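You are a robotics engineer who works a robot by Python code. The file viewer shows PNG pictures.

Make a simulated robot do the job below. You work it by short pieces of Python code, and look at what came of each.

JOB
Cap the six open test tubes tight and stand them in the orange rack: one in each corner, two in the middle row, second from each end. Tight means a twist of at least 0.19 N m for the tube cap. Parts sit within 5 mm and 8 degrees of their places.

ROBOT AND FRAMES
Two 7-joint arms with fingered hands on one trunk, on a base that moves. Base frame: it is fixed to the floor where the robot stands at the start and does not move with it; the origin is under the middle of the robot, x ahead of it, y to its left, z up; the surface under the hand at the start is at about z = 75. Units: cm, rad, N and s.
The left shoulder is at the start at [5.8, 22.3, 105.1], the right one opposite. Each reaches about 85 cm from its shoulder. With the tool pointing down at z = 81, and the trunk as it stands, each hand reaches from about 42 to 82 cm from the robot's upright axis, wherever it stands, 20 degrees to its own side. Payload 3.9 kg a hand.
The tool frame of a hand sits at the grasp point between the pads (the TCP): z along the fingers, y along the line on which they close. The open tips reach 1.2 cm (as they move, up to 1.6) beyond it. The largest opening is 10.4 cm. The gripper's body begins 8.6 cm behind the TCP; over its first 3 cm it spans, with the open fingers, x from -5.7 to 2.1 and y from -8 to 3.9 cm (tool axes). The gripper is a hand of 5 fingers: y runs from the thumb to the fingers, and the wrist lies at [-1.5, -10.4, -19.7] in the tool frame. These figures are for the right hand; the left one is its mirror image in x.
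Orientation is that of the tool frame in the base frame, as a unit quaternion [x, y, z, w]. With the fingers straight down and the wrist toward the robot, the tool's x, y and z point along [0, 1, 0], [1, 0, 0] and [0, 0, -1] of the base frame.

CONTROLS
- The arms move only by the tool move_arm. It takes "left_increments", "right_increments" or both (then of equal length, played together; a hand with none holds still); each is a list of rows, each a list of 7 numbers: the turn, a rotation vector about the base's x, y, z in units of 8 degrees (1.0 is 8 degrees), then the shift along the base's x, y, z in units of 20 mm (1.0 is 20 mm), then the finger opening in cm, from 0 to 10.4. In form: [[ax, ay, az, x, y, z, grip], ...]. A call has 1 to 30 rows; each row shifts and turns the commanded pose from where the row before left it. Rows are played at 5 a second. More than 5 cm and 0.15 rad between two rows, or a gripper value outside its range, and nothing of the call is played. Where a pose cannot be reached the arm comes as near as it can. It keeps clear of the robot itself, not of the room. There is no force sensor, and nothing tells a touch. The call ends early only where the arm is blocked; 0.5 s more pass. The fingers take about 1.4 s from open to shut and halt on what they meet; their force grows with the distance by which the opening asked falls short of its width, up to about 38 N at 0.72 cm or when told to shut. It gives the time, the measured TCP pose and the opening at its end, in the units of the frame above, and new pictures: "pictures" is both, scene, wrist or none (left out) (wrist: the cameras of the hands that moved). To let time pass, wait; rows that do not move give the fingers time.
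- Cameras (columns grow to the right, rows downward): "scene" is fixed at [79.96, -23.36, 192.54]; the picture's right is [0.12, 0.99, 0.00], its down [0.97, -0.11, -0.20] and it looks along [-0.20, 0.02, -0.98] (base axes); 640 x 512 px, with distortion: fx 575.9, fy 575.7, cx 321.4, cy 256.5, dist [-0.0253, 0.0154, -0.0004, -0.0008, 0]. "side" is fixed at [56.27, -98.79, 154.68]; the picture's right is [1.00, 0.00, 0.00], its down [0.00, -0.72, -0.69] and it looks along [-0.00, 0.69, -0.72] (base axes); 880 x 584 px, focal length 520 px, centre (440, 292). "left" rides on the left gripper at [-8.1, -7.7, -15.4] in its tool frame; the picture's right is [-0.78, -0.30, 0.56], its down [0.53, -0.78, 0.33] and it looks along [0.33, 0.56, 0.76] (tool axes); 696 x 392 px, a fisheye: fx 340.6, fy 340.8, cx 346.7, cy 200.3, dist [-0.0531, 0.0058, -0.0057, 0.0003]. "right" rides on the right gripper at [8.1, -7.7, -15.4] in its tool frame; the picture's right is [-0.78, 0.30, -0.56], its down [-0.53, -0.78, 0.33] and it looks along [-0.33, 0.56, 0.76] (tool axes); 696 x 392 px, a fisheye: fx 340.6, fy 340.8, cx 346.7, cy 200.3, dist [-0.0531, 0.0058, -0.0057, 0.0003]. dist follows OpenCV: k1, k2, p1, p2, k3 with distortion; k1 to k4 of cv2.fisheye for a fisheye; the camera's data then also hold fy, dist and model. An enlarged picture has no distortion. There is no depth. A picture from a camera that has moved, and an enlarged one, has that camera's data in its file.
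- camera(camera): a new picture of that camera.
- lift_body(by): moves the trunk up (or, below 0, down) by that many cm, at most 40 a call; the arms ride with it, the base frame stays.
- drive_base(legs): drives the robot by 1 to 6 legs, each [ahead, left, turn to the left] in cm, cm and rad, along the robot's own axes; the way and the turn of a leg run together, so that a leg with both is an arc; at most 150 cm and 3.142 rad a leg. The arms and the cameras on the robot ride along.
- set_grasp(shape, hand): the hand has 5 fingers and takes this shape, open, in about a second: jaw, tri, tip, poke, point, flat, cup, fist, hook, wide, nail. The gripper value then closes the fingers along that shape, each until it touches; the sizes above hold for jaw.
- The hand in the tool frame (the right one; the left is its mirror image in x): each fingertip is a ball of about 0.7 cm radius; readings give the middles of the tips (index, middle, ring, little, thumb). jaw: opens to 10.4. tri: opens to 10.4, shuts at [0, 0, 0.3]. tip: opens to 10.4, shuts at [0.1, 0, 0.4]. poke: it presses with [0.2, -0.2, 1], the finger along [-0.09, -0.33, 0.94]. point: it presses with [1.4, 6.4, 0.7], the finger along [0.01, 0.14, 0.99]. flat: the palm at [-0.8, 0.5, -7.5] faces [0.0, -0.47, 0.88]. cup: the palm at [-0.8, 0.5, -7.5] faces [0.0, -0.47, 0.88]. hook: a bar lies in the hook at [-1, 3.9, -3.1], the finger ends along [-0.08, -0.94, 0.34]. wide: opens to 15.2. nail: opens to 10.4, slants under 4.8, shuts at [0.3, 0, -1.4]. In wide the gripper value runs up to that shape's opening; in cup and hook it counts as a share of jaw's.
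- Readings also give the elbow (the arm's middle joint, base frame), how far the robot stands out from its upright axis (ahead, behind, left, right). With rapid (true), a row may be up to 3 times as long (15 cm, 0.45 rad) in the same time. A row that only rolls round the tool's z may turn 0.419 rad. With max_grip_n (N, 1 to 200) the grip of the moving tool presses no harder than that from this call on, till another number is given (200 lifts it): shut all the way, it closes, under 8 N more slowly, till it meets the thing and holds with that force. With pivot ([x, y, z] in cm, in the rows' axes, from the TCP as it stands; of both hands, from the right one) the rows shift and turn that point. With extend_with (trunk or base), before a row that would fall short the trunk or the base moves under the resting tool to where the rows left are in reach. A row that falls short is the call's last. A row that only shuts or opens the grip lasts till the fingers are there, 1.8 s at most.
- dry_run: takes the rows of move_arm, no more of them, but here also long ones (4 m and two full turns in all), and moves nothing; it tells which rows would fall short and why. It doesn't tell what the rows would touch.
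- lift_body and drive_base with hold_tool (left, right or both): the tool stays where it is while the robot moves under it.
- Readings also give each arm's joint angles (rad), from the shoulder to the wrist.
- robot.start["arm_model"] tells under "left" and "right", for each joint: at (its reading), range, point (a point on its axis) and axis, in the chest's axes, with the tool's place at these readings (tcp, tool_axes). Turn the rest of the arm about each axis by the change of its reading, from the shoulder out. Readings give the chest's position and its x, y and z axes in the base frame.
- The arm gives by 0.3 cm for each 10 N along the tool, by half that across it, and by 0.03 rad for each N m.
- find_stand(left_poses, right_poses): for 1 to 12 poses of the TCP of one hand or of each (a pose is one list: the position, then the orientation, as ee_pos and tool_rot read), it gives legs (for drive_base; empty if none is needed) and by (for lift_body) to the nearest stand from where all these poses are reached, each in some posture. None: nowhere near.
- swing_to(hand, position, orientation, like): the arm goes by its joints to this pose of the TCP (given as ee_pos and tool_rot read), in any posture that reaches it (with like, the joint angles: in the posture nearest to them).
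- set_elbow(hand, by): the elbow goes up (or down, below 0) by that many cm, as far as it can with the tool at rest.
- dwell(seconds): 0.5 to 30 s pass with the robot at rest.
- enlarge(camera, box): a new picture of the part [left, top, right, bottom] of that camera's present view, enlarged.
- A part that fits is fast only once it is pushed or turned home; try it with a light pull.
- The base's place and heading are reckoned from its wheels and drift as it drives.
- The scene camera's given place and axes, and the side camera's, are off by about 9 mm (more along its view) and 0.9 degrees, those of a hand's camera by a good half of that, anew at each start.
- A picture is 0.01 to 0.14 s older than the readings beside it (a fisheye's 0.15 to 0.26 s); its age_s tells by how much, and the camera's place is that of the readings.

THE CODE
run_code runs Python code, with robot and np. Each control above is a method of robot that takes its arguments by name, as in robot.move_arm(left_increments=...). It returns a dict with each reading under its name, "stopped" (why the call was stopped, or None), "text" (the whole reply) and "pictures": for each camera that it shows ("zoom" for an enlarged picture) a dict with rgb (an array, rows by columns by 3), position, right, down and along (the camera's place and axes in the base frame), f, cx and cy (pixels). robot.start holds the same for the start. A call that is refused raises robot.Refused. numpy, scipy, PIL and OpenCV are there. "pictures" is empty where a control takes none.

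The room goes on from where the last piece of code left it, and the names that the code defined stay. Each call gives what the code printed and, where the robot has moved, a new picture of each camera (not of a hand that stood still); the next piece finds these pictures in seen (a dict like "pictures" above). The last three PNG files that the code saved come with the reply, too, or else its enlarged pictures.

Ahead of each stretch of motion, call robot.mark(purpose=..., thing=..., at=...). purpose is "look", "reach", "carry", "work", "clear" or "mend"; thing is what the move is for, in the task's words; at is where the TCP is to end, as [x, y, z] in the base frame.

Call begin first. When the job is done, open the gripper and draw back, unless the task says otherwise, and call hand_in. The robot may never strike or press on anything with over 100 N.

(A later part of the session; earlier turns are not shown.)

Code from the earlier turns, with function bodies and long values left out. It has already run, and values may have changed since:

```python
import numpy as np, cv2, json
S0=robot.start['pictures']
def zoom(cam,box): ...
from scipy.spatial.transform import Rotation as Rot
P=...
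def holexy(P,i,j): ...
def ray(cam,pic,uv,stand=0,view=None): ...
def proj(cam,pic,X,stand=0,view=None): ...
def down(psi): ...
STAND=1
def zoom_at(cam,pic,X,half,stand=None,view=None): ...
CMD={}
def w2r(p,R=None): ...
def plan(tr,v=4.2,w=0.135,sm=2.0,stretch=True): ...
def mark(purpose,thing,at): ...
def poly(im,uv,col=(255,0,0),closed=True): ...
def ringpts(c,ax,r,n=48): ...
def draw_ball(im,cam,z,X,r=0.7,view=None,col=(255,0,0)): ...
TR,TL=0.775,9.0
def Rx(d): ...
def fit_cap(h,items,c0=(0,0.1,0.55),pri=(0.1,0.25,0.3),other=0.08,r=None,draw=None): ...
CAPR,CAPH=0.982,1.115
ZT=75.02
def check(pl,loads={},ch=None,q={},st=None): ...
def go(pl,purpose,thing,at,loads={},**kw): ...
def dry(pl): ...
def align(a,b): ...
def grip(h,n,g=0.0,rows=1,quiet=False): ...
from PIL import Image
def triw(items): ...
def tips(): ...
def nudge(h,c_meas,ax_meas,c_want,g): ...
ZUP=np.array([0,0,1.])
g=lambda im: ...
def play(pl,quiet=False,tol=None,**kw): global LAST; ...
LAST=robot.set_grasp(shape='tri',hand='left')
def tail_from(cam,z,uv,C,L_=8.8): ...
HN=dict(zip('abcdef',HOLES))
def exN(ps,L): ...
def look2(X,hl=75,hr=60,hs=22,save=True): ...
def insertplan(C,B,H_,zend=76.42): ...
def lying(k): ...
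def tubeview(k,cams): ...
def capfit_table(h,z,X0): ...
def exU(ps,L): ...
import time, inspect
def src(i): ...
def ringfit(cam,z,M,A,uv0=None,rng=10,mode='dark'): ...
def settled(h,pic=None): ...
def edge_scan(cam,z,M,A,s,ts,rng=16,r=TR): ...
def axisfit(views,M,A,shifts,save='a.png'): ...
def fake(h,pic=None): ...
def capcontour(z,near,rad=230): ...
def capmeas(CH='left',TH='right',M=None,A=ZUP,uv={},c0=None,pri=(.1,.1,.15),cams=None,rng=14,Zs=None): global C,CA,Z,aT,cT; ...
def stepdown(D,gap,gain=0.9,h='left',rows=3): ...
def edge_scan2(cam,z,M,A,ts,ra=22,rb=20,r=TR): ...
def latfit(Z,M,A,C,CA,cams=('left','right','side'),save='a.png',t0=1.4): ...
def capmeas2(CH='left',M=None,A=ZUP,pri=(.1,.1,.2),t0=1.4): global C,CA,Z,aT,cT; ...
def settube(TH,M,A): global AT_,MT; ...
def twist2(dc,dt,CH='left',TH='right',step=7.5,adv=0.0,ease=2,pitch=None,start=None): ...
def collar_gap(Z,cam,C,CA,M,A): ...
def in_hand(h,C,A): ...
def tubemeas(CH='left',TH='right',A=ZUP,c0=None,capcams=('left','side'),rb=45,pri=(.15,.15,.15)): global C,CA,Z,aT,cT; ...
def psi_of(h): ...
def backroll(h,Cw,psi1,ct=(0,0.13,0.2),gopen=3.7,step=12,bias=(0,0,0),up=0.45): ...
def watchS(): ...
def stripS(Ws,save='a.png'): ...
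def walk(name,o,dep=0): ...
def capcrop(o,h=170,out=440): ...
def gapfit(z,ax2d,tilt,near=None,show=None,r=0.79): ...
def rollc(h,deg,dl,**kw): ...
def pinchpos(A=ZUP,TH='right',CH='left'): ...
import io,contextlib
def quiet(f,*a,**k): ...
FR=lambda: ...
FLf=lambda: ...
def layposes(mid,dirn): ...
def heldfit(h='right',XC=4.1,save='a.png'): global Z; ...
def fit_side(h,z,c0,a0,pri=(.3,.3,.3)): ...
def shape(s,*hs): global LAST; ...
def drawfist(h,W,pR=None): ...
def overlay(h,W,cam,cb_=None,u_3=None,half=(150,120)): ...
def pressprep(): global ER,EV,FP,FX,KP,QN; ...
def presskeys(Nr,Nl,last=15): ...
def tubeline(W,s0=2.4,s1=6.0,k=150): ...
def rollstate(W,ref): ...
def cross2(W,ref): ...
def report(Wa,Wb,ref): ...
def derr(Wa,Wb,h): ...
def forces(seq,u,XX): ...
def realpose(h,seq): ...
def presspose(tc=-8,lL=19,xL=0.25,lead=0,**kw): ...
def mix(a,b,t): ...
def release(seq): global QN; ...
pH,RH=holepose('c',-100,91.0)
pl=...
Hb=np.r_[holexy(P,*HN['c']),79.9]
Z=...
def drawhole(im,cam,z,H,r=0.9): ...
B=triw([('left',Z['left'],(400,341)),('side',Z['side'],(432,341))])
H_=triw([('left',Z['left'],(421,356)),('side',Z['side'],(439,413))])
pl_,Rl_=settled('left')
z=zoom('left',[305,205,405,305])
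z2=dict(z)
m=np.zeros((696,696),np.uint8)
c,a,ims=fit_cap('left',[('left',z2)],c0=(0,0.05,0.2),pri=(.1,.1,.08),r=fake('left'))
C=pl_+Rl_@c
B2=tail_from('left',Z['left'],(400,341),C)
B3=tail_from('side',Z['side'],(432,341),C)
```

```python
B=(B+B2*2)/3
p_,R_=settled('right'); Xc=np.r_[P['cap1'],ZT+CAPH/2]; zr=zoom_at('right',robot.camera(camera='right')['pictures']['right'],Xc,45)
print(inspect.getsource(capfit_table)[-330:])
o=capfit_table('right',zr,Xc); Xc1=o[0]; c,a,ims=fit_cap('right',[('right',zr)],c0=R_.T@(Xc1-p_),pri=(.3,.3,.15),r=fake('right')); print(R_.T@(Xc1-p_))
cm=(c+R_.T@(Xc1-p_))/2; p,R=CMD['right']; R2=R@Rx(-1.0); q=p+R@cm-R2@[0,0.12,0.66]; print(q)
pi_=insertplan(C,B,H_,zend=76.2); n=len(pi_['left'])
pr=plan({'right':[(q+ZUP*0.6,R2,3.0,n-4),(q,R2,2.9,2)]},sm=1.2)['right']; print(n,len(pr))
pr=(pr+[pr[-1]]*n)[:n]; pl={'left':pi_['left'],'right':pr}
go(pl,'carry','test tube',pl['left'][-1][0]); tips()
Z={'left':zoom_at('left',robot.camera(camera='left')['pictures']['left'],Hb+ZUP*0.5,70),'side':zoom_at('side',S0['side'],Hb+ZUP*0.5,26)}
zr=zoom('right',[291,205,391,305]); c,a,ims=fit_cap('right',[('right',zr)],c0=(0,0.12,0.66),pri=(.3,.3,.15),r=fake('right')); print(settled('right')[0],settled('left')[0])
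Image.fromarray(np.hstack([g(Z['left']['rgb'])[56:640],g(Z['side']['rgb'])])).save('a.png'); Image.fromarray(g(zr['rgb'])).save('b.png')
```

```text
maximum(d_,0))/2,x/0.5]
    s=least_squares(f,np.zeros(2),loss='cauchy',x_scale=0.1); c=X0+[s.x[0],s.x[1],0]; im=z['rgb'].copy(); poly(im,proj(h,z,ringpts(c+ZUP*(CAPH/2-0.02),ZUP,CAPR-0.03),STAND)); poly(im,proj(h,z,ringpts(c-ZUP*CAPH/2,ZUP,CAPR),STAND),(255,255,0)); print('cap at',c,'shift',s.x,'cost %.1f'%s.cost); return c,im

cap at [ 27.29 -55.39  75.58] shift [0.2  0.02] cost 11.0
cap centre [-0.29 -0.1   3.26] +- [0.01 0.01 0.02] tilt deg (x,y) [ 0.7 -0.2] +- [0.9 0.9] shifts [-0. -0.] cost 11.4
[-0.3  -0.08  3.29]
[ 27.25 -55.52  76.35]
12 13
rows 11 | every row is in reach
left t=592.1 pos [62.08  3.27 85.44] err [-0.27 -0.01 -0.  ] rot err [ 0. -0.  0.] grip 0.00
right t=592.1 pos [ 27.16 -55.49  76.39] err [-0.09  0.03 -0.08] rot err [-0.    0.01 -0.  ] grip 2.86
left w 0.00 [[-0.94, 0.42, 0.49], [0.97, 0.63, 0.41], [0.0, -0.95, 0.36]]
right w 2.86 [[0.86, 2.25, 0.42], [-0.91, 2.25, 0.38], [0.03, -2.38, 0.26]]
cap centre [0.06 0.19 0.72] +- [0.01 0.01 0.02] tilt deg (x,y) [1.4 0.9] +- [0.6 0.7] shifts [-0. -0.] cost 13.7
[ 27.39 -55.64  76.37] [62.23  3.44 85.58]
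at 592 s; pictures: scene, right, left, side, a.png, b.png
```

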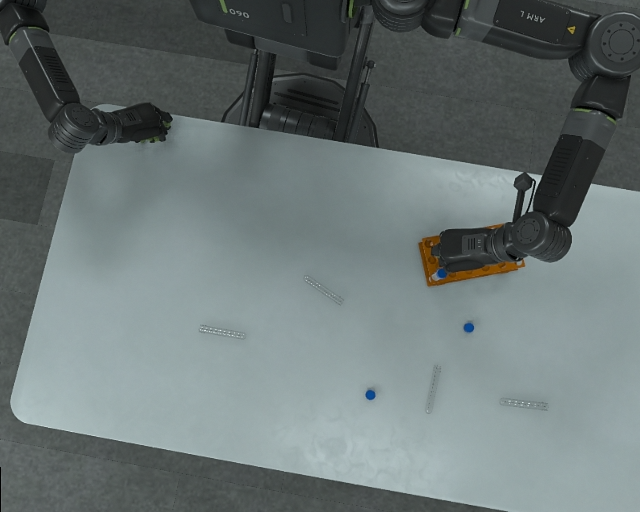

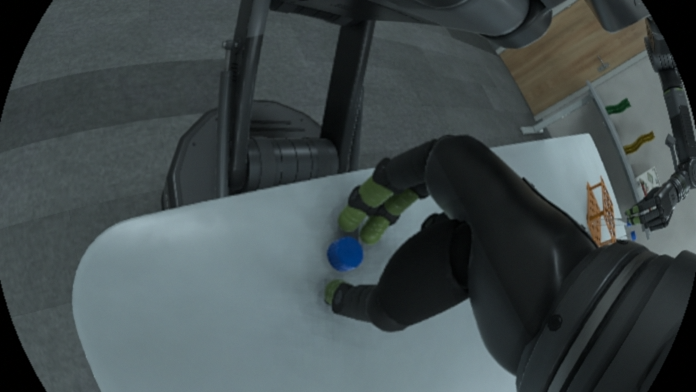

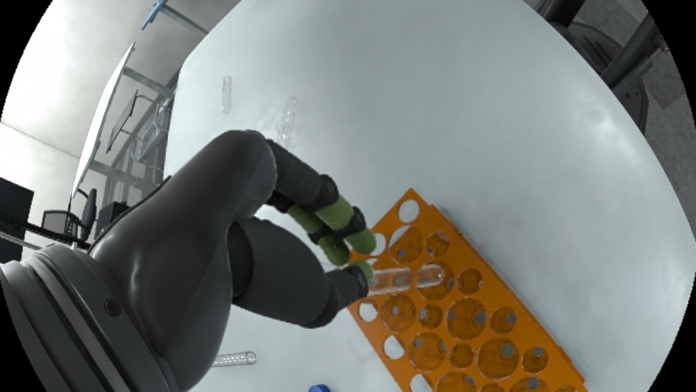

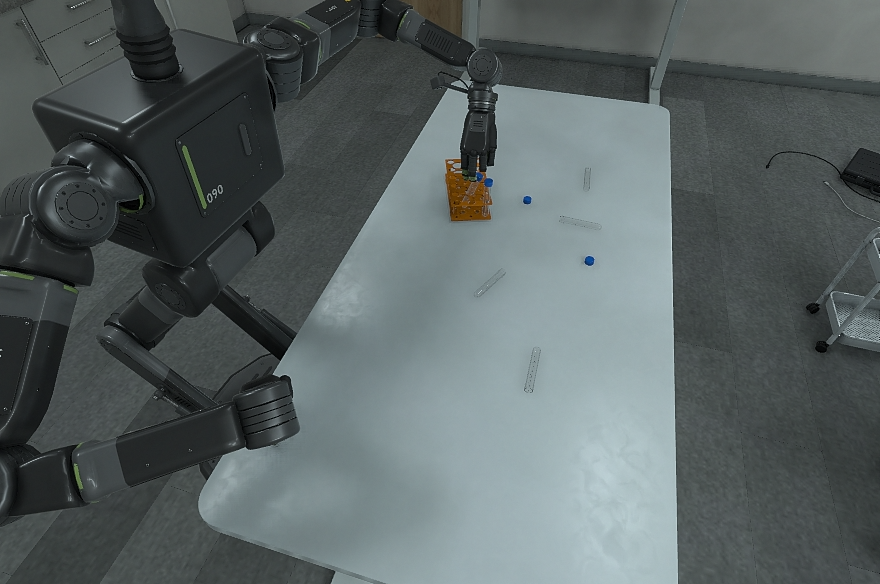

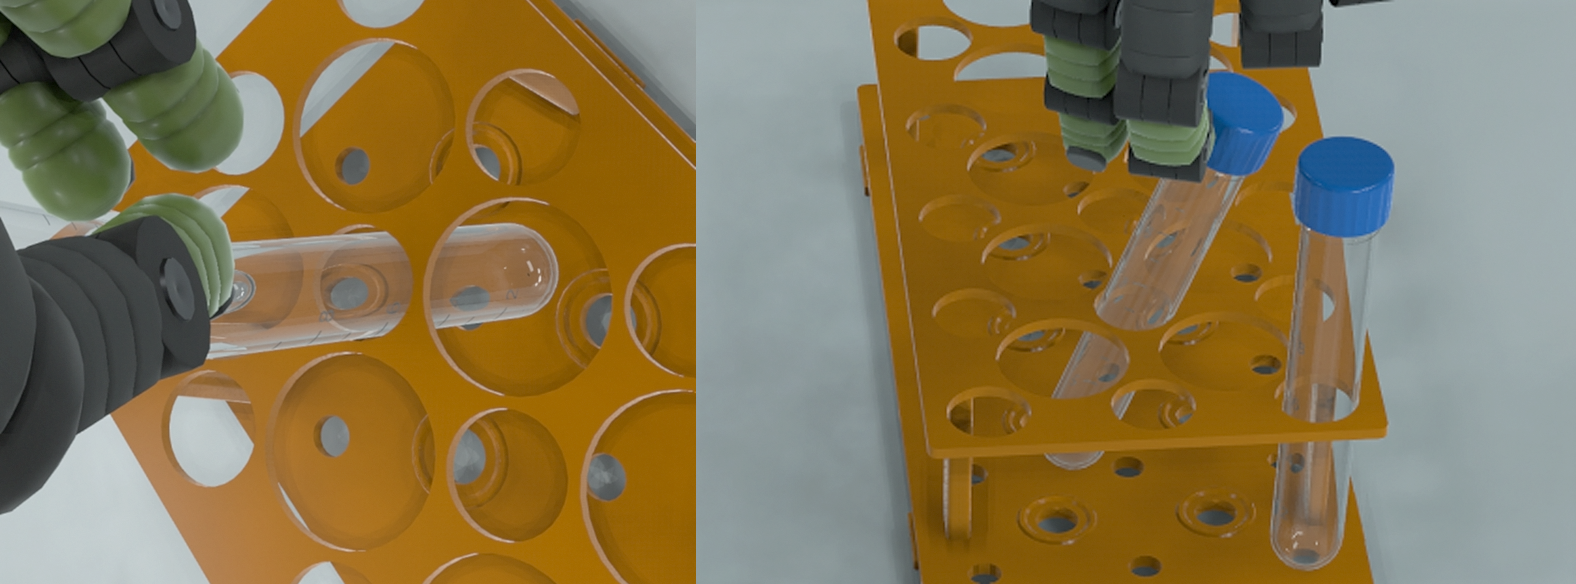

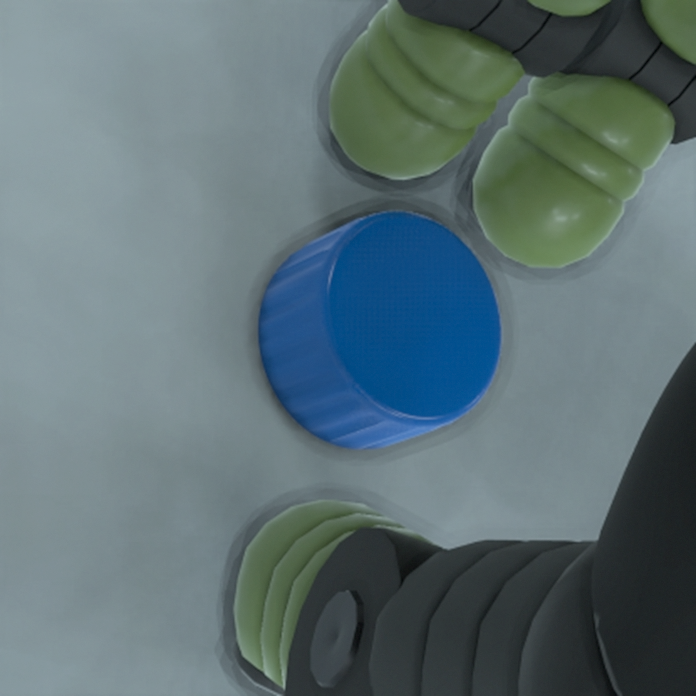

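```python
Y={'side':zoom_at('side',S0['side'],Hb+ZUP*0.0,20),'scene':zoom_at('scene',S0['scene'],Hb+[0,4,0],62)}
Bt=triw([('left',Z['left'],(510,273+56)),('side',Z['side'],(1078-696,436))]); Hh=triw([('left',Z['left'],(362,283+56)),('side',Z['side'],(1137-696,305))])
ax=(Hh-Bt)/np.linalg.norm(Hh-Bt); print('axis',ax,np.degrees(np.arccos(ax[2])),'cap',Bt+ax*8.8, 'hole moved',Hh-H_)
o,d=ray('side',Z['side'],(1240-696,122),STAND); Cc=o+d*((Bt+ax*8.8-o)@d); print(Cc,(Cc-Bt)/np.linalg.norm(Cc-Bt))
im=g(Y['scene']['rgb']).copy()
for k in 'abcdef': drawhole(im,'scene',Y['scene'],np.r_[holexy(P,*HN[k]),79.85])
Image.fromarray(np.hstack([np.pad(im,((0,72),(0,0),(0,0))),g(Y['side']['rgb'])])).save('a.png')
```

```text
tri [61.1   4.22 76.22] resid [0.02, 0.02]
tri [62.24  4.07 79.78] resid [0.02, 0.02]
axis [ 0.3  -0.04  0.95] 17.794248351366285 cap [63.77  3.86 84.59] hole moved [-0.11  0.31 -0.03]
[64.17  3.8  84.56] [ 0.35 -0.05  0.94]
at 592 s; pictures: a.png
```

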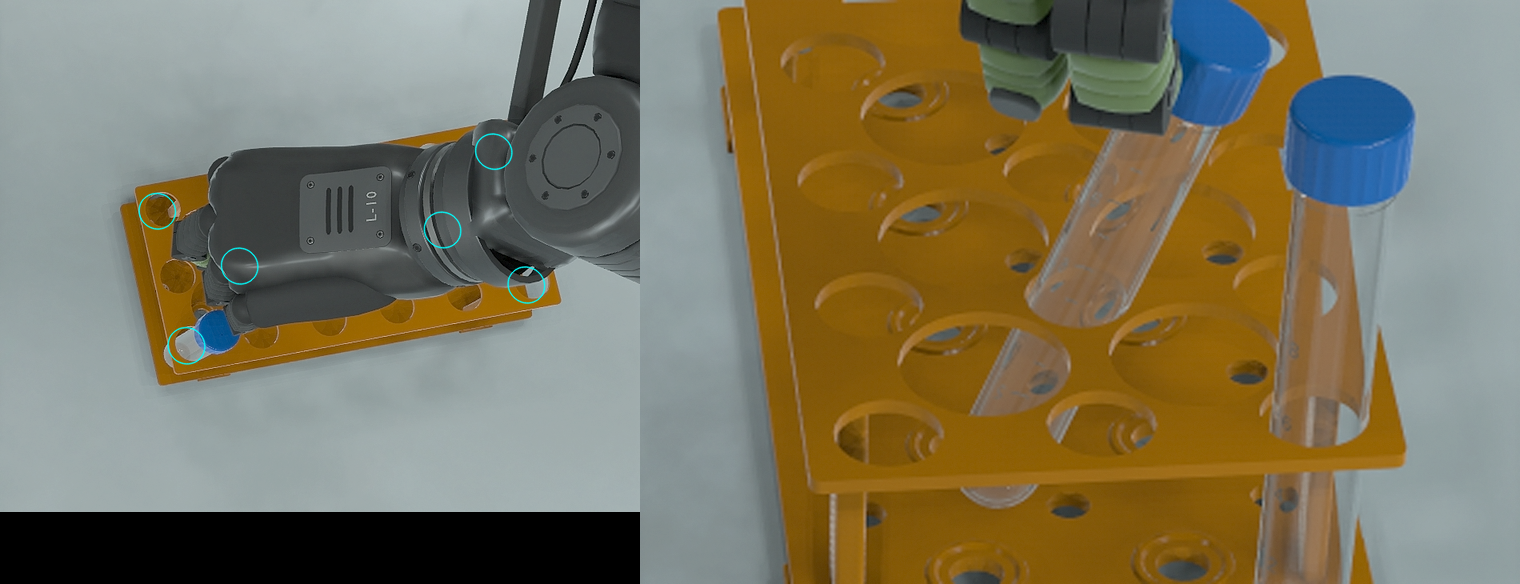

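```python
Cc=(Cc+Bt+ax*8.8)/2; ax=(Cc-Bt)/np.linalg.norm(Cc-Bt); p,R=CMD['left']; CT=np.array([0,0.1,0.22])
for psi in(-135,-150):
    Rg_=align(ZUP,ax)@down(psi); pg_=w2r(Cc)-Rg_@CT
    pl=plan({'left':[(p+ZUP*2.2-[0.3,0,0],R,0.0,2),(pg_+ax*3.2,Rg_,3.4),(pg_+ax*2.4,Rg_,3.3,1)]},sm=1.5); print(psi); Bs=check(pl); _=check(plan({'left':[(p+ZUP*2.2-[0.3,0,0],R,0.0,2),(pg_+ax*3.2,Rg_,3.4),(pg_,Rg_,3.0,3)]})); d=dry(pl)
```

```text
-135
left: arm-table 23.7 hand-table 9.2 rack 1.2(row 10) joint margin 0.05(j6) maxdq 0.14 ikerr 0.000 end q [ 1.36  1.13 -1.5   1.04  2.22 -1.95 -1.9 ] elbow [ 50.  16. 110.]
left-right clearance [33.6 33.6 33.6 33.6 33.6 33.6 33.6 33.6 33.6 33.6 33.6]
left: arm-table 21.4 hand-table 8.2 rack 1.1(row 10) joint margin 0.07(j6) maxdq 0.14 ikerr 0.000 end q [ 1.31  1.14 -1.52  1.06  2.22 -1.9  -1.93] elbow [ 50.  16. 109.]
left-right clearance [33.6 33.6 33.6 33.6 33.6 33.6 33.6 33.6 33.6 33.6 33.6 33.6 33.6 33.6]
rows 10 | every row is in reach
-150
left: arm-table 23.1 hand-table 9.2 rack 1.4(row 0) joint margin 0.05(j6) maxdq 0.40 ikerr 0.000 end q [ 1.68  1.02 -2.09  0.98  2.41 -1.95 -2.26] elbow [ 53.  13. 114.]
left-right clearance [33.6 33.6 33.6 33.6 33.6 33.6 33.6 33.6 33.6 33.6 33.6 33.6 33.6]
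left: arm-table 20.9 hand-table 8.1 rack 1.4(row 0) joint margin 0.05(j6) maxdq 0.30 ikerr 0.000 end q [ 1.61  1.03 -2.06  1.    2.39 -1.91 -2.27] elbow [ 53.  13. 112.]
left-right clearance [33.6 33.6 33.6 33.6 33.6 33.6 33.6 33.6 33.6 33.6 33.6 33.6 33.6 33.6 33.6]
rows 12 | every row is in reach
at 592 s; pictures: scene, side
```

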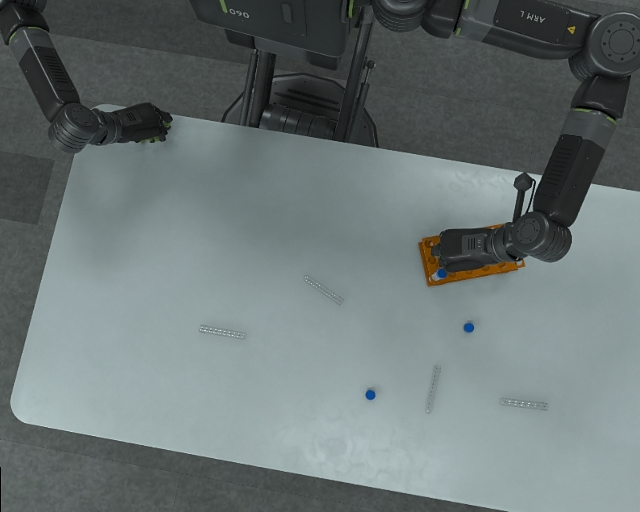

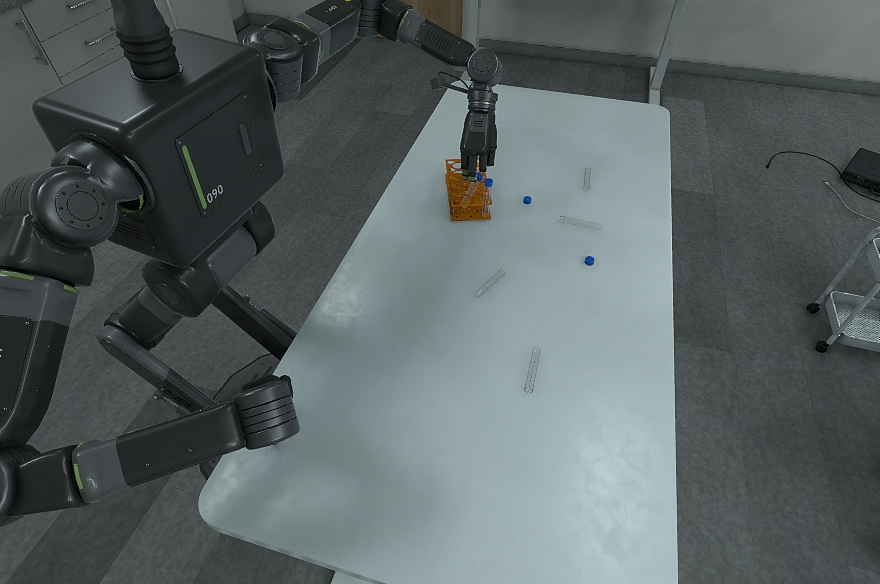

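```python
P['rack']=np.array(P['rack'])+[-0.03,0.24,0]
for psi,fr in((-118,1),(-125,1),(-125,0.8),(-20,1),(0,1),(15,1)):
    a_=ZUP*(1-fr)+ax*fr; a_/=np.linalg.norm(a_); Rg_=align(ZUP,a_)@down(psi); pg_=w2r(Cc)-Rg_@CT
    pl=plan({'left':[(p+ZUP*2.2-[0.3,0,0],R,0.0,2),(pg_+ax*3.2,Rg_,3.4),(pg_,Rg_,3.0,3)]}); s=io.StringIO()
    with contextlib.redirect_stdout(s): Bs=check(pl)
    b=Bs['left'][-1][0]; dD=(np.hypot(np.maximum(np.linalg.norm(b[:,:2]-holexy(P,*HN['b']),axis=1)-1.0,0),np.maximum(b[:,2]-85.5,0))-b[:,3]).min()
    print(psi,fr,'to D %.2f'%dD,s.getvalue().split('\n')[0][30:])
```

```text
-118 1 to D 0.53 e 8.4 rack 0.3(row 9) joint margin 0.24(j6) maxdq 0.16 ikerr 0.000 end q [ 1.31  1.24 -1.51  1.16  2.27 -1.72 -1.68] elbow [ 48.  19. 110.]
-125 1 to D 0.86 e 8.3 rack 0.6(row 9) joint margin 0.17(j6) maxdq 0.15 ikerr 0.000 end q [ 1.31  1.2  -1.51  1.11  2.26 -1.8  -1.78] elbow [ 49.  18. 110.]
-125 0.8 to D 0.89 e 8.4 rack 0.6(row 9) joint margin 0.22(j6) maxdq 0.16 ikerr 0.000 end q [ 1.31  1.24 -1.5   1.19  2.24 -1.74 -1.79] elbow [ 48.  19. 110.]
-20 1 to D -0.62 e 7.9 rack -0.6(row 18) joint margin 0.57(j4) maxdq 0.18 ikerr 0.000 end q [ 1.26  1.63 -1.45  1.94  1.43 -1.01  0.41] elbow [ 38.  26. 114.]
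0 1 to D 0.33 e 7.9 rack 0.3(row 20) joint margin 0.49(j4) maxdq 0.20 ikerr 0.000 end q [ 1.25  1.59 -1.43  2.02  1.19 -1.19  0.91] elbow [ 39.  25. 114.]
15 1 to D 1.00 e 7.9 rack 0.7(row 14) joint margin 0.45(j4) maxdq 0.21 ikerr 0.000 end q [ 1.25  1.52 -1.41  2.05  1.08 -1.37  1.22] elbow [ 41.  24. 113.]
at 592 s; pictures: none, as the robot has not moved
```

```python
a_=ZUP*0.1+ax*0.9; a_/=np.linalg.norm(a_); Rg_=align(ZUP,a_)@down(-125); pg_=w2r(Cc)-Rg_@CT
pl=plan({'left':[(p+ZUP*2.2-[0.3,0,0],R,0.0,2),(pg_+ax*3.2,Rg_,3.2),(pg_+ax*2.4,Rg_,3.2,1)]},sm=1.5)
go(pl,'mend','test tube',pg_+ax*2.4); p_,R_=settled('left')
Z={'left':zoom_at('left',robot.camera(camera='left')['pictures']['left'],Cc-ax*2.5,70),'side':zoom_at('side',S0['side'],Hb+ZUP*1.5,22)}
Image.fromarray(np.hstack([g(Z['left']['rgb'])[56:640],g(Z['side']['rgb'])])).save('a.png'); print(R_.T@(Cc-p_),proj('left',Z['left'],Cc,STAND))
```

```text
rows 9 | every row is in reach
left t=594.4 pos [64.61  3.69 87.  ] err [-0.21 -0.05 -0.04] rot err [-0. -0.  0.] grip 3.36
[0.06 0.13 2.65] [[238.24 293.17]]
at 594 s; pictures: scene, left, side, a.png
```

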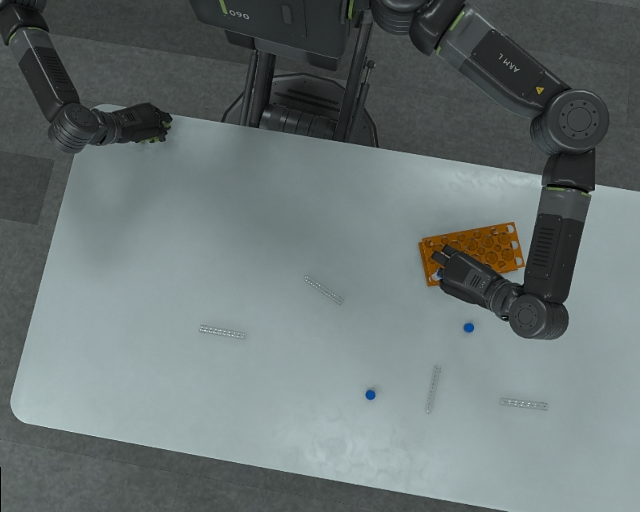

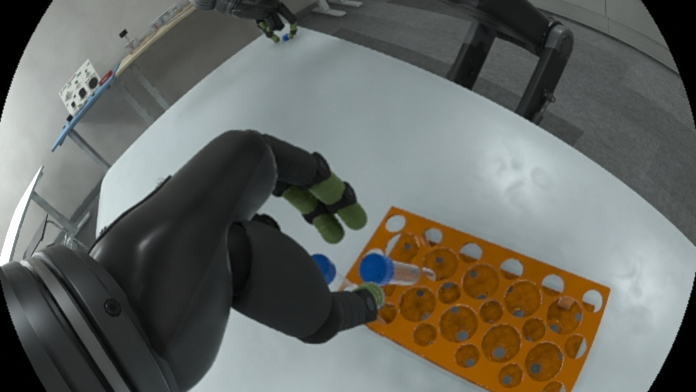

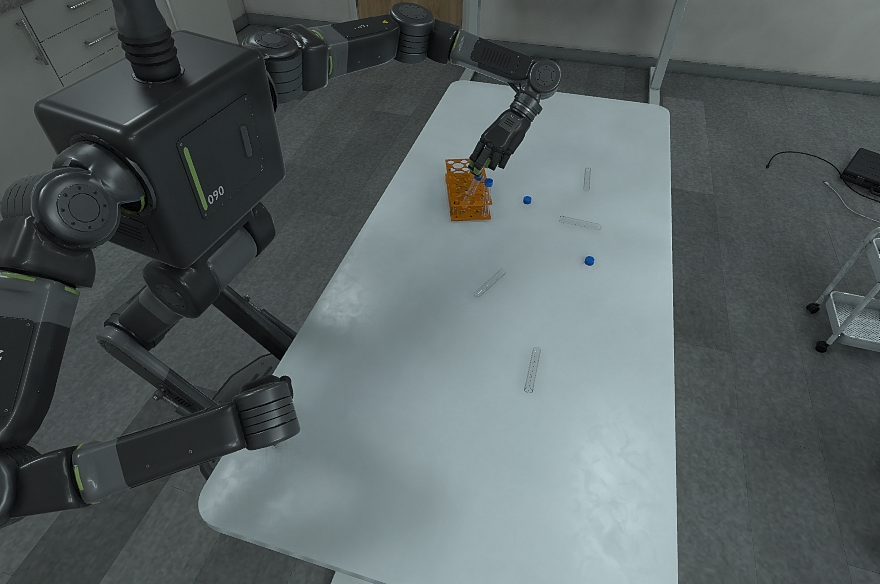

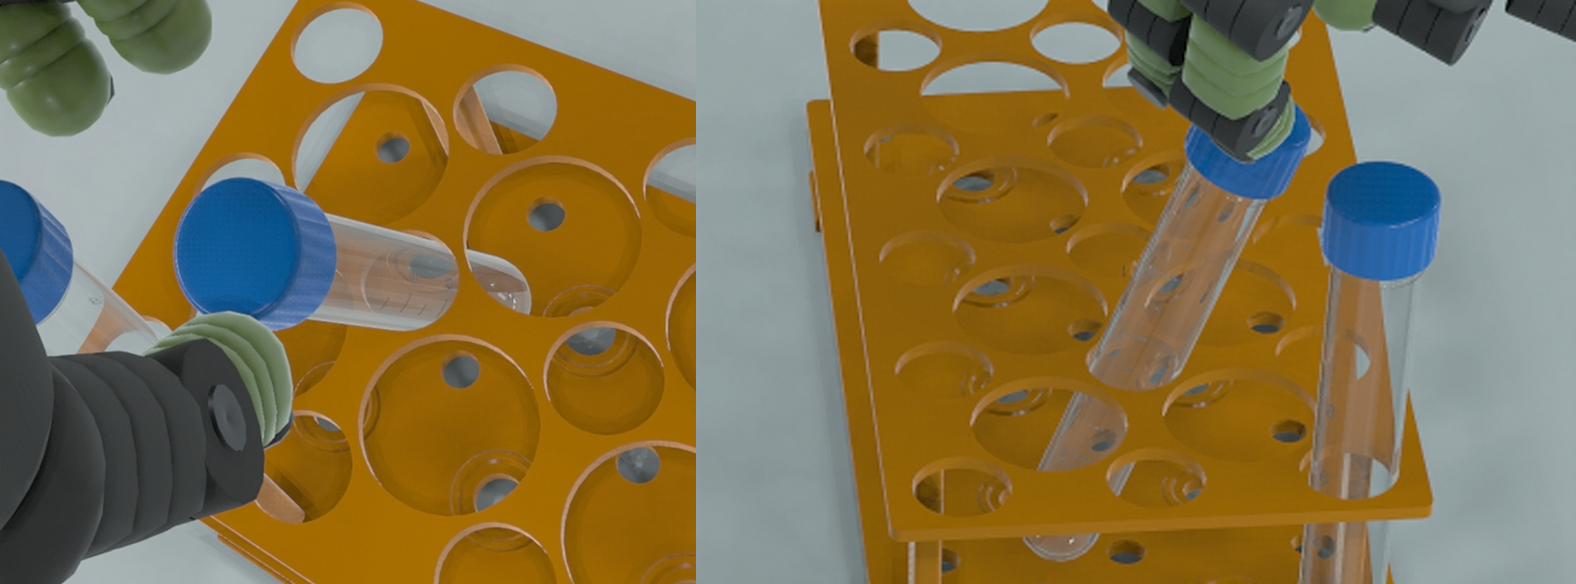

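```python
def only(z,near,rad):
    o=dict(z); im=z['rgb'].copy(); yy,xx=np.mgrid[:im.shape[0],:im.shape[1]]; a=im.astype(int); m=(np.hypot(xx-near[0],yy-near[1])>rad)&(a[...,2]-a[...,0]>15); im[m]=(20,20,20); o['rgb']=im; return o
c,a,ims=fit_cap('left',[('left',only(Z['left'],(255,308),110)),('side',only(Z['side'],(552,150),72))],c0=(0,0.1,2.7),pri=(.3,.3,.3),r=fake('left'),other=0.1)
wp=nudge('left',c,np.array([0,0,1.]),CT,2.8); pl=plan({'left':[(wp[0]+ax*1.2,wp[1],3.0,2),wp+(2,)]},sm=1.2); mark('mend','test tube',wp[0]); play(pl)
z=zoom('left',[305,205,405,305]); c,a,ims=fit_cap('left',[('left',only(z,(345,380),190))],c0=CT,pri=(.3,.3,.1),r=fake('left')); Image.fromarray(np.hstack([g(z['rgb'])[150:550],g(ims[0])])).save('a.png')
```

```text
cap centre [ 0.   -0.11  2.81] +- [0.02 0.02 0.04] tilt deg (x,y) [ 0.7 -5. ] +- [0.8 0.8] shifts [ 0.    0.   -0.01 -0.1 ] cost 151.9
left t=595.9 pos [64.03  4.   84.54] err [-0.15 -0.02  0.  ] rot err [-0. -0.  0.] grip 3.04
cap centre [-0.04  0.1   0.22] +- [0.01 0.01 0.02] tilt deg (x,y) [ 1.  -4.6] +- [0.8 0.7] shifts [-0. -0.] cost 25.5
at 596 s; pictures: scene, left, side, a.png
```

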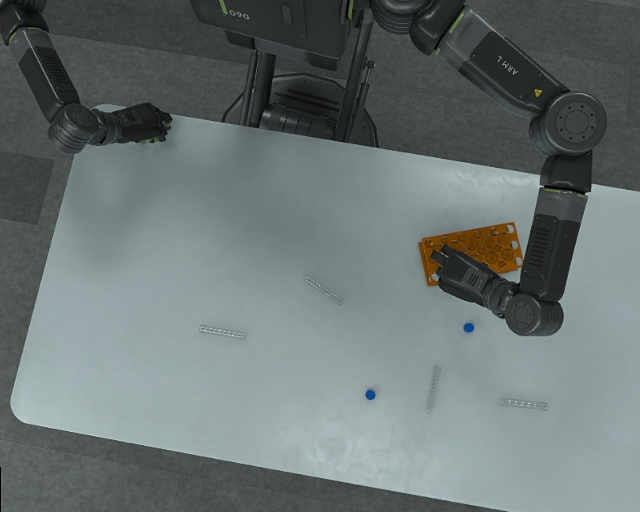

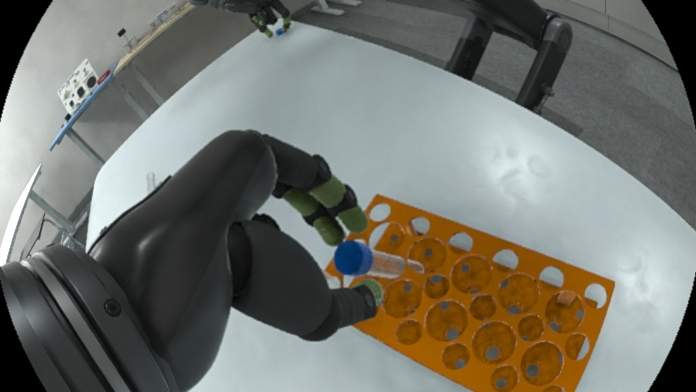

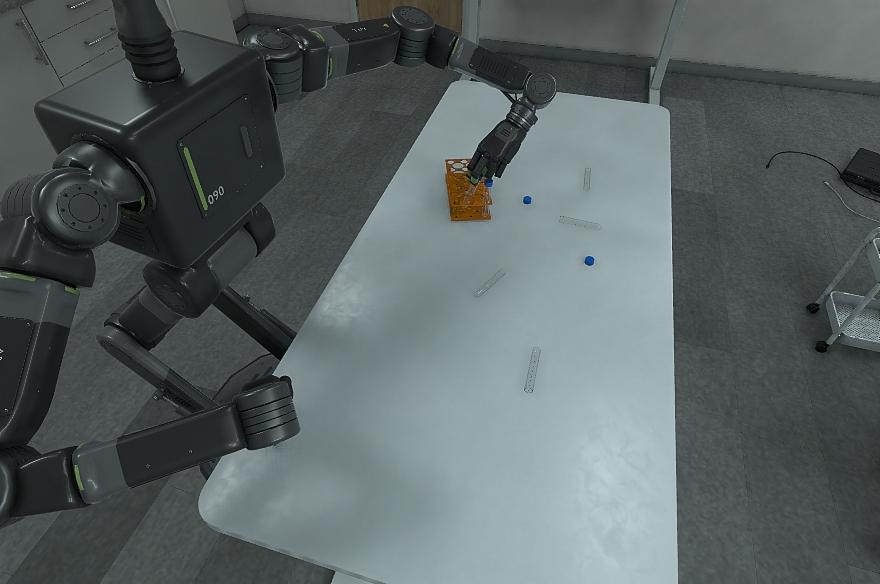

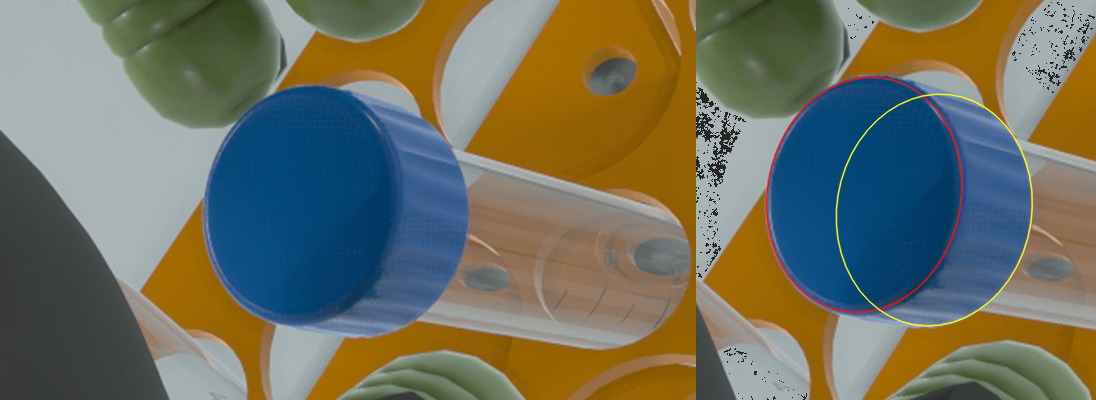

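```python
mark('mend','test tube',CMD['left'][0]); grip('left',8); tips(); assert LAST['left_grip_width']>1.0
p_,R_=settled('left'); z=zoom('left',[305,205,405,305]); c,a,ims=fit_cap('left',[('left',only(z,(345,380),190))],c0=CT,pri=(.2,.2,.1),r=fake('left')); C=p_+R_@c
Hh=np.array([62.27,4.03,79.75]); axn=(C-Hh)/np.linalg.norm(C-Hh); print(C,axn,R_@a)
p,R=CMD['left']; Cc_=p+R@c; Lc=np.linalg.norm(C-Hh); Hr=Cc_-axn*Lc; rv=Rot.from_matrix(align(axn,ZUP)).as_rotvec(); o=[(p,R,0.0)]
for lift,t in((0.35,0),(0.7,0.1),(0.9,0.3),(0.95,0.55),(0.95,0.8),(0.95,0.95),(0.95,1)):
    Q=Rot.from_rotvec(rv*t).as_matrix(); o.append((Hr+Q@(p+axn*lift-Hr),Q@R,0.0))
pl={'left':o}; go(pl,'mend','test tube',o[-1][0]); tips()
def rackviews(X,hl=70,hs=16):
    global Z
    Z={'left':zoom_at('left',robot.camera(camera='left')['pictures']['left'],X+ZUP*1.5,hl),'side':zoom_at('side',S0['side'],X-ZUP*1.5,hs)}
    Image.fromarray(np.hstack([g(Z['left']['rgb']),np.pad(g(Z['side']['rgb']),((0,112),(0,0),(0,0)))])).save('a.png')
rackviews(Hh)
```

```text
left t=597.3 pos [64.03  3.99 84.56] err [-0.15 -0.03  0.02] rot err [-0. -0.  0.] grip 1.41
left w 1.41 [[-0.93, 1.31, 0.34], [0.86, 1.38, 0.38], [-0.02, -1.49, 0.31]]
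right w 2.85 [[0.86, 2.25, 0.42], [-0.91, 2.25, 0.38], [0.03, -2.38, 0.26]]
cap centre [-0.05  0.09  0.09] +- [0.01 0.01 0.03] tilt deg (x,y) [-2.  -6.5] +- [1.2 1.3] shifts [-0. -0.] cost 12.8
[64.09  4.1  84.5 ] [0.36 0.01 0.93] [0.32 0.07 0.94]
rows 7 | every row is in reach
left t=599.2 pos [62.27  4.04 85.85] err [-0.06  0.09 -0.01] rot err [0. 0. 0.] grip 1.31
left w 1.31 [[-0.88, 1.22, 0.4], [0.9, 1.31, 0.23], [-0.02, -1.49, 0.31]]
right w 2.85 [[0.86, 2.25, 0.42], [-0.91, 2.25, 0.38], [0.03, -2.38, 0.26]]
at 599 s; pictures: scene, left, side, a.png
```

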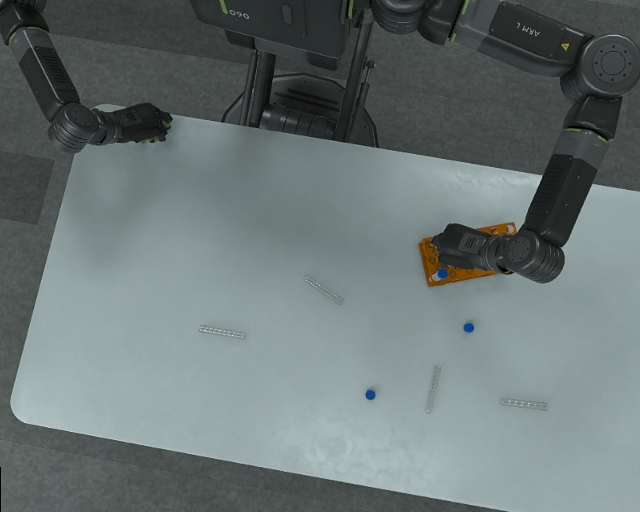

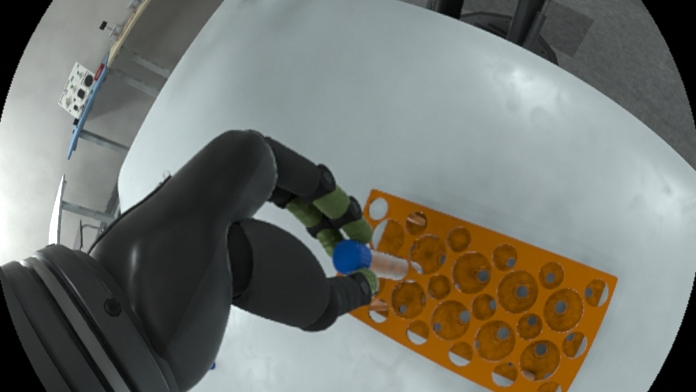

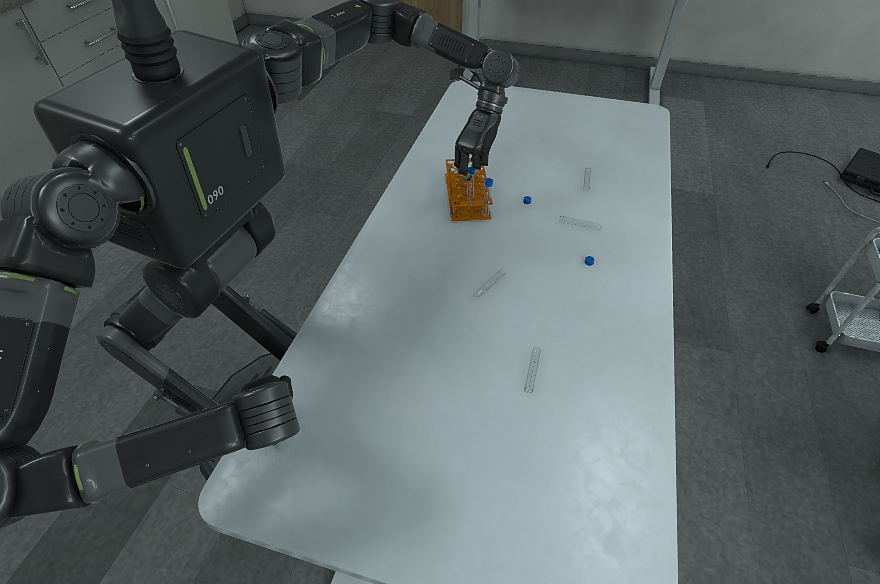

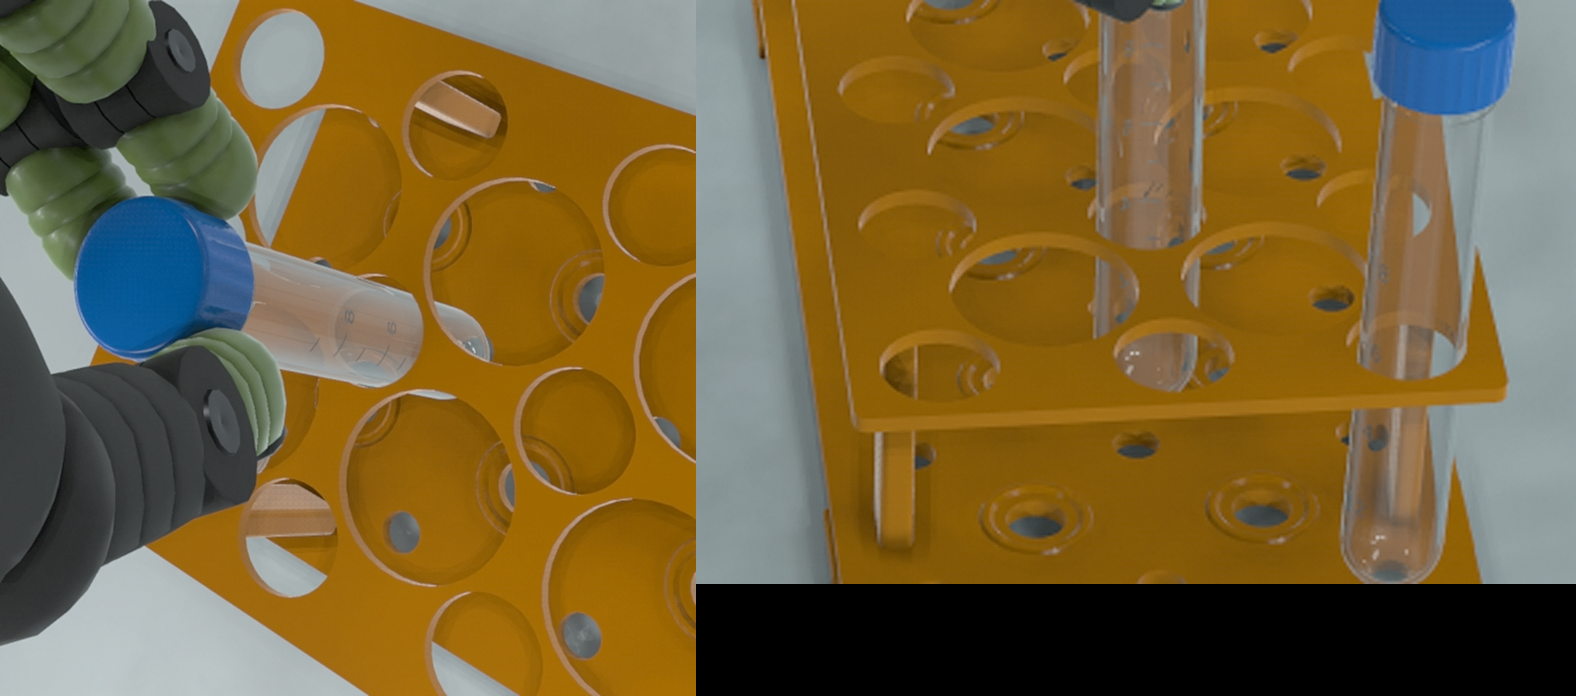

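```python
B=triw([('left',Z['left'],(446,343)),('side',Z['side'],(449,343))]); H_=triw([('left',Z['left'],(368,331)),('side',Z['side'],(452,215))])
o,d=ray('side',Z['side'],(439,445),STAND); S_=o+d*(H_[1]-o[1])/d[1]; print('S',S_,'B-S',B-S_,'B-H',B-H_)
p_,R_=settled('left'); z=zoom('left',[305,205,405,305]); c,a,ims=fit_cap('left',[('left',only(z,(345,380),190))],c0=c,pri=(.1,.1,.1),r=fake('left')); C=p_+R_@c; print('C',C,'C-H',C-H_,'len',np.linalg.norm(C-B))
im=g(Z['left']['rgb']).copy(); drawhole(im,'left',Z['left'],S_,0.33); drawhole(im,'left',Z['left'],H_); draw_ball(im,'left',Z['left'],B,TR,None,(255,0,0))
im2=g(Z['side']['rgb']).copy(); drawhole(im2,'side',Z['side'],S_,0.33); drawhole(im2,'side',Z['side'],H_); draw_ball(im2,'side',Z['side'],B,TR,None,(255,0,0))
Image.fromarray(np.hstack([cv2.resize(im[200:492,280:572],None,fx=2,fy=2,interpolation=cv2.INTER_CUBIC),im2[:,150:750]])).save('a.png')
```

```text
tri [62.26  4.19 77.33] resid [0.09, 0.09]
tri [62.29  3.98 79.84] resid [0.01, 0.01]
S [62.25  3.98 75.58] B-S [0.   0.2  1.75] B-H [-0.04  0.2  -2.51]
cap centre [-0.07  0.08  0.02] +- [0.01 0.01 0.02] tilt deg (x,y) [-1.9 -4.3] +- [1.2 1.3] shifts [ 0. -0.] cost 8.0
C [62.16  4.08 86.01] C-H [-0.13  0.1   6.17] len 8.6832588667885
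at 599 s; pictures: a.png
```

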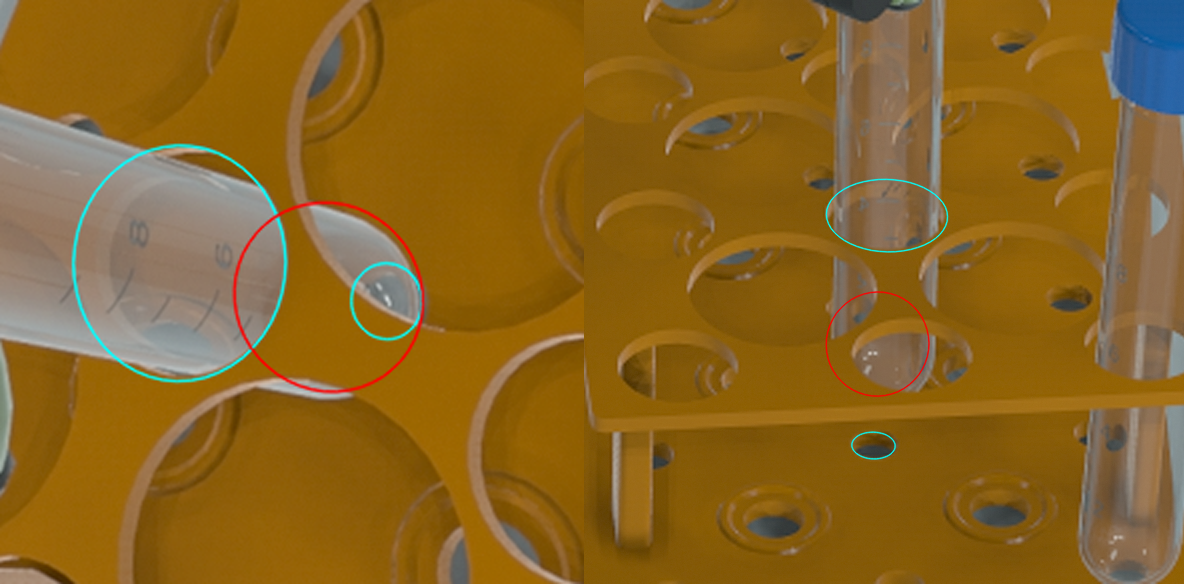

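```python
def settle_plan(C,B,dB,dC,dz):
    p,R=CMD['left']; Cc_=p+R@c; Q=align((C-B)/np.linalg.norm(C-B),(C+dC-B-dB)/np.linalg.norm(C+dC-B-dB)); p2=Cc_+dC+Q@(p-Cc_)
    return plan({'left':[(p2-ZUP*dz*0.4,Q@R,0.0,1.5),(p2-ZUP*dz,Q@R,0.0,1.5)]},sm=1.2)
pl=settle_plan(C,B,np.array([-0.08,-0.12,0]),np.array([0.1,-0.08,0]),0.88); go(pl,'carry','test tube',pl['left'][-1][0]); tips()
rackviews(Hh)
```

```text
rows 5 | every row is in reach
left t=600.2 pos [62.33  3.85 84.97] err [-0.1  -0.02 -0.01] rot err [-0. -0.  0.] grip 1.31
left w 1.31 [[-0.88, 1.22, 0.4], [0.9, 1.31, 0.23], [-0.02, -1.49, 0.31]]
right w 2.85 [[0.86, 2.25, 0.42], [-0.91, 2.25, 0.38], [0.03, -2.38, 0.26]]
at 600 s; pictures: scene, left, side, a.png
```

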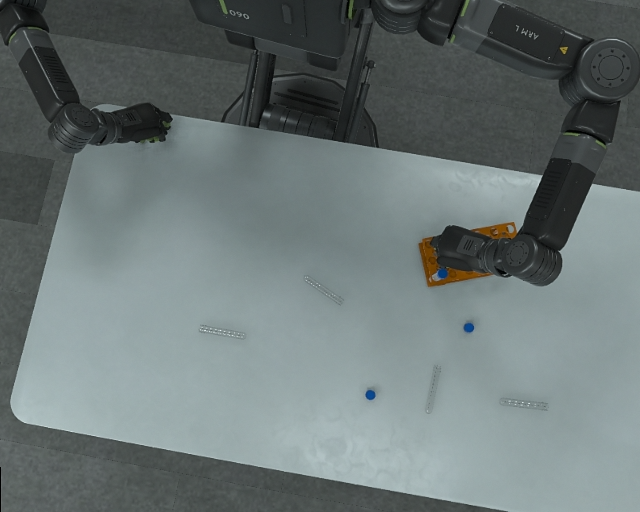

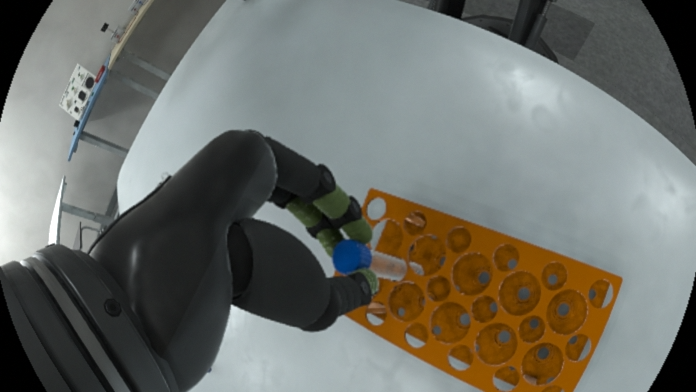

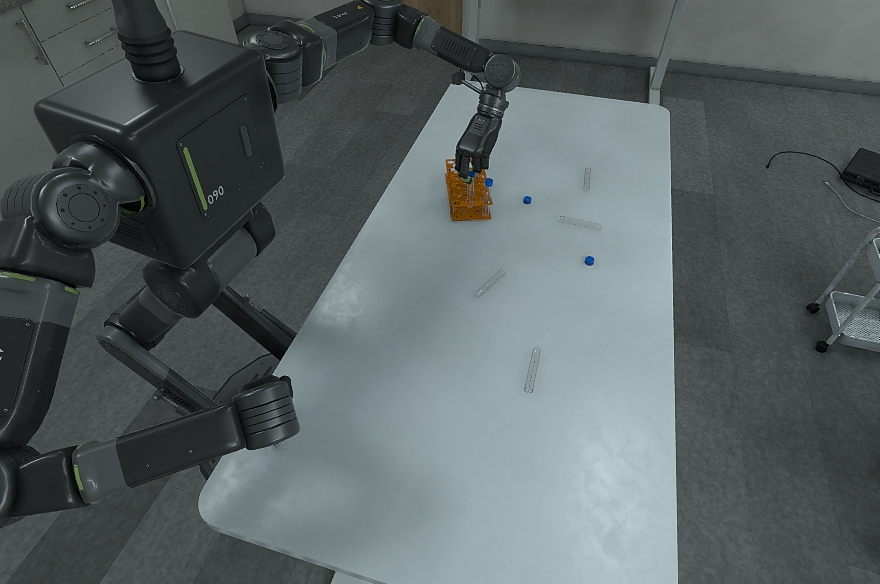

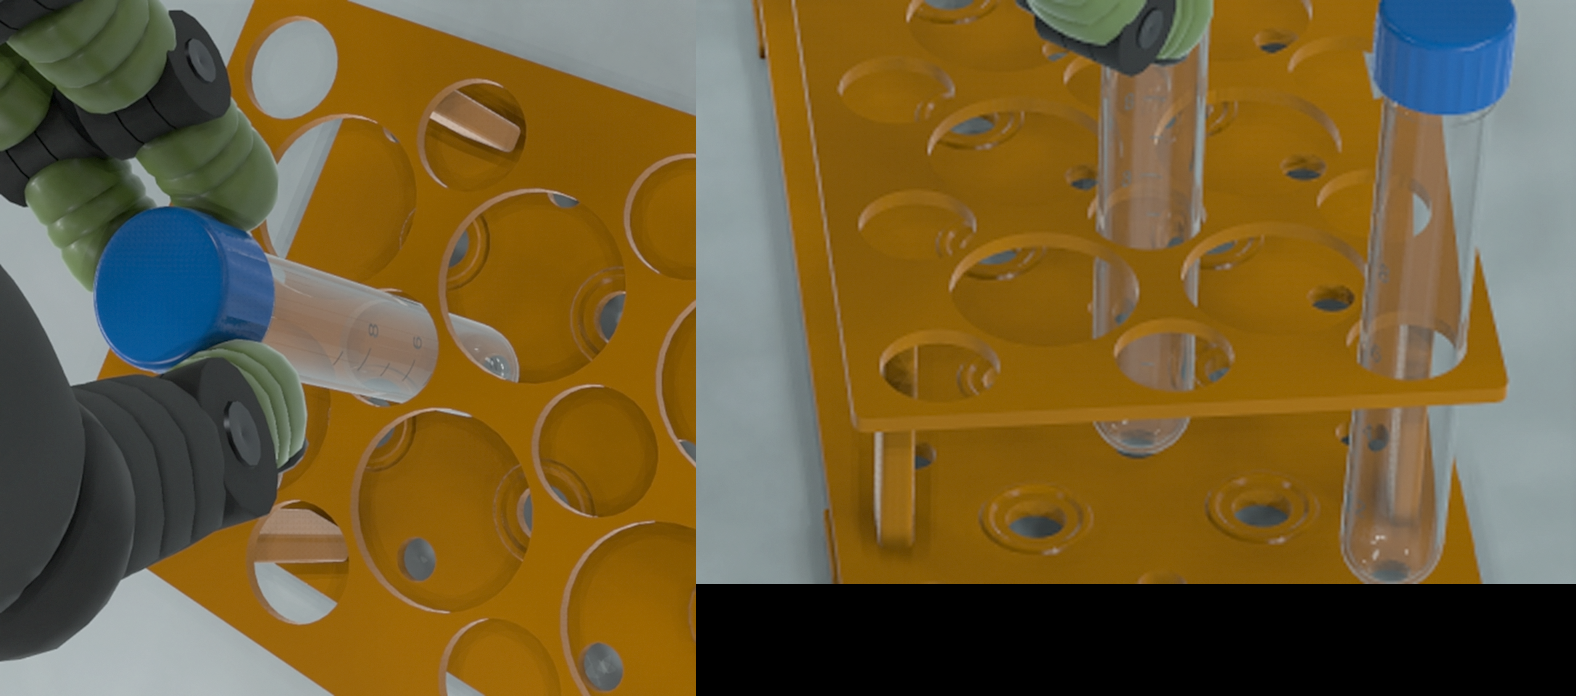

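```python
import inspect
Hh=np.r_[holexy(P,*HN['c'])[:2],75.55]
rackviews(Hh)
```

```text
at 600 s; pictures: a.png
```

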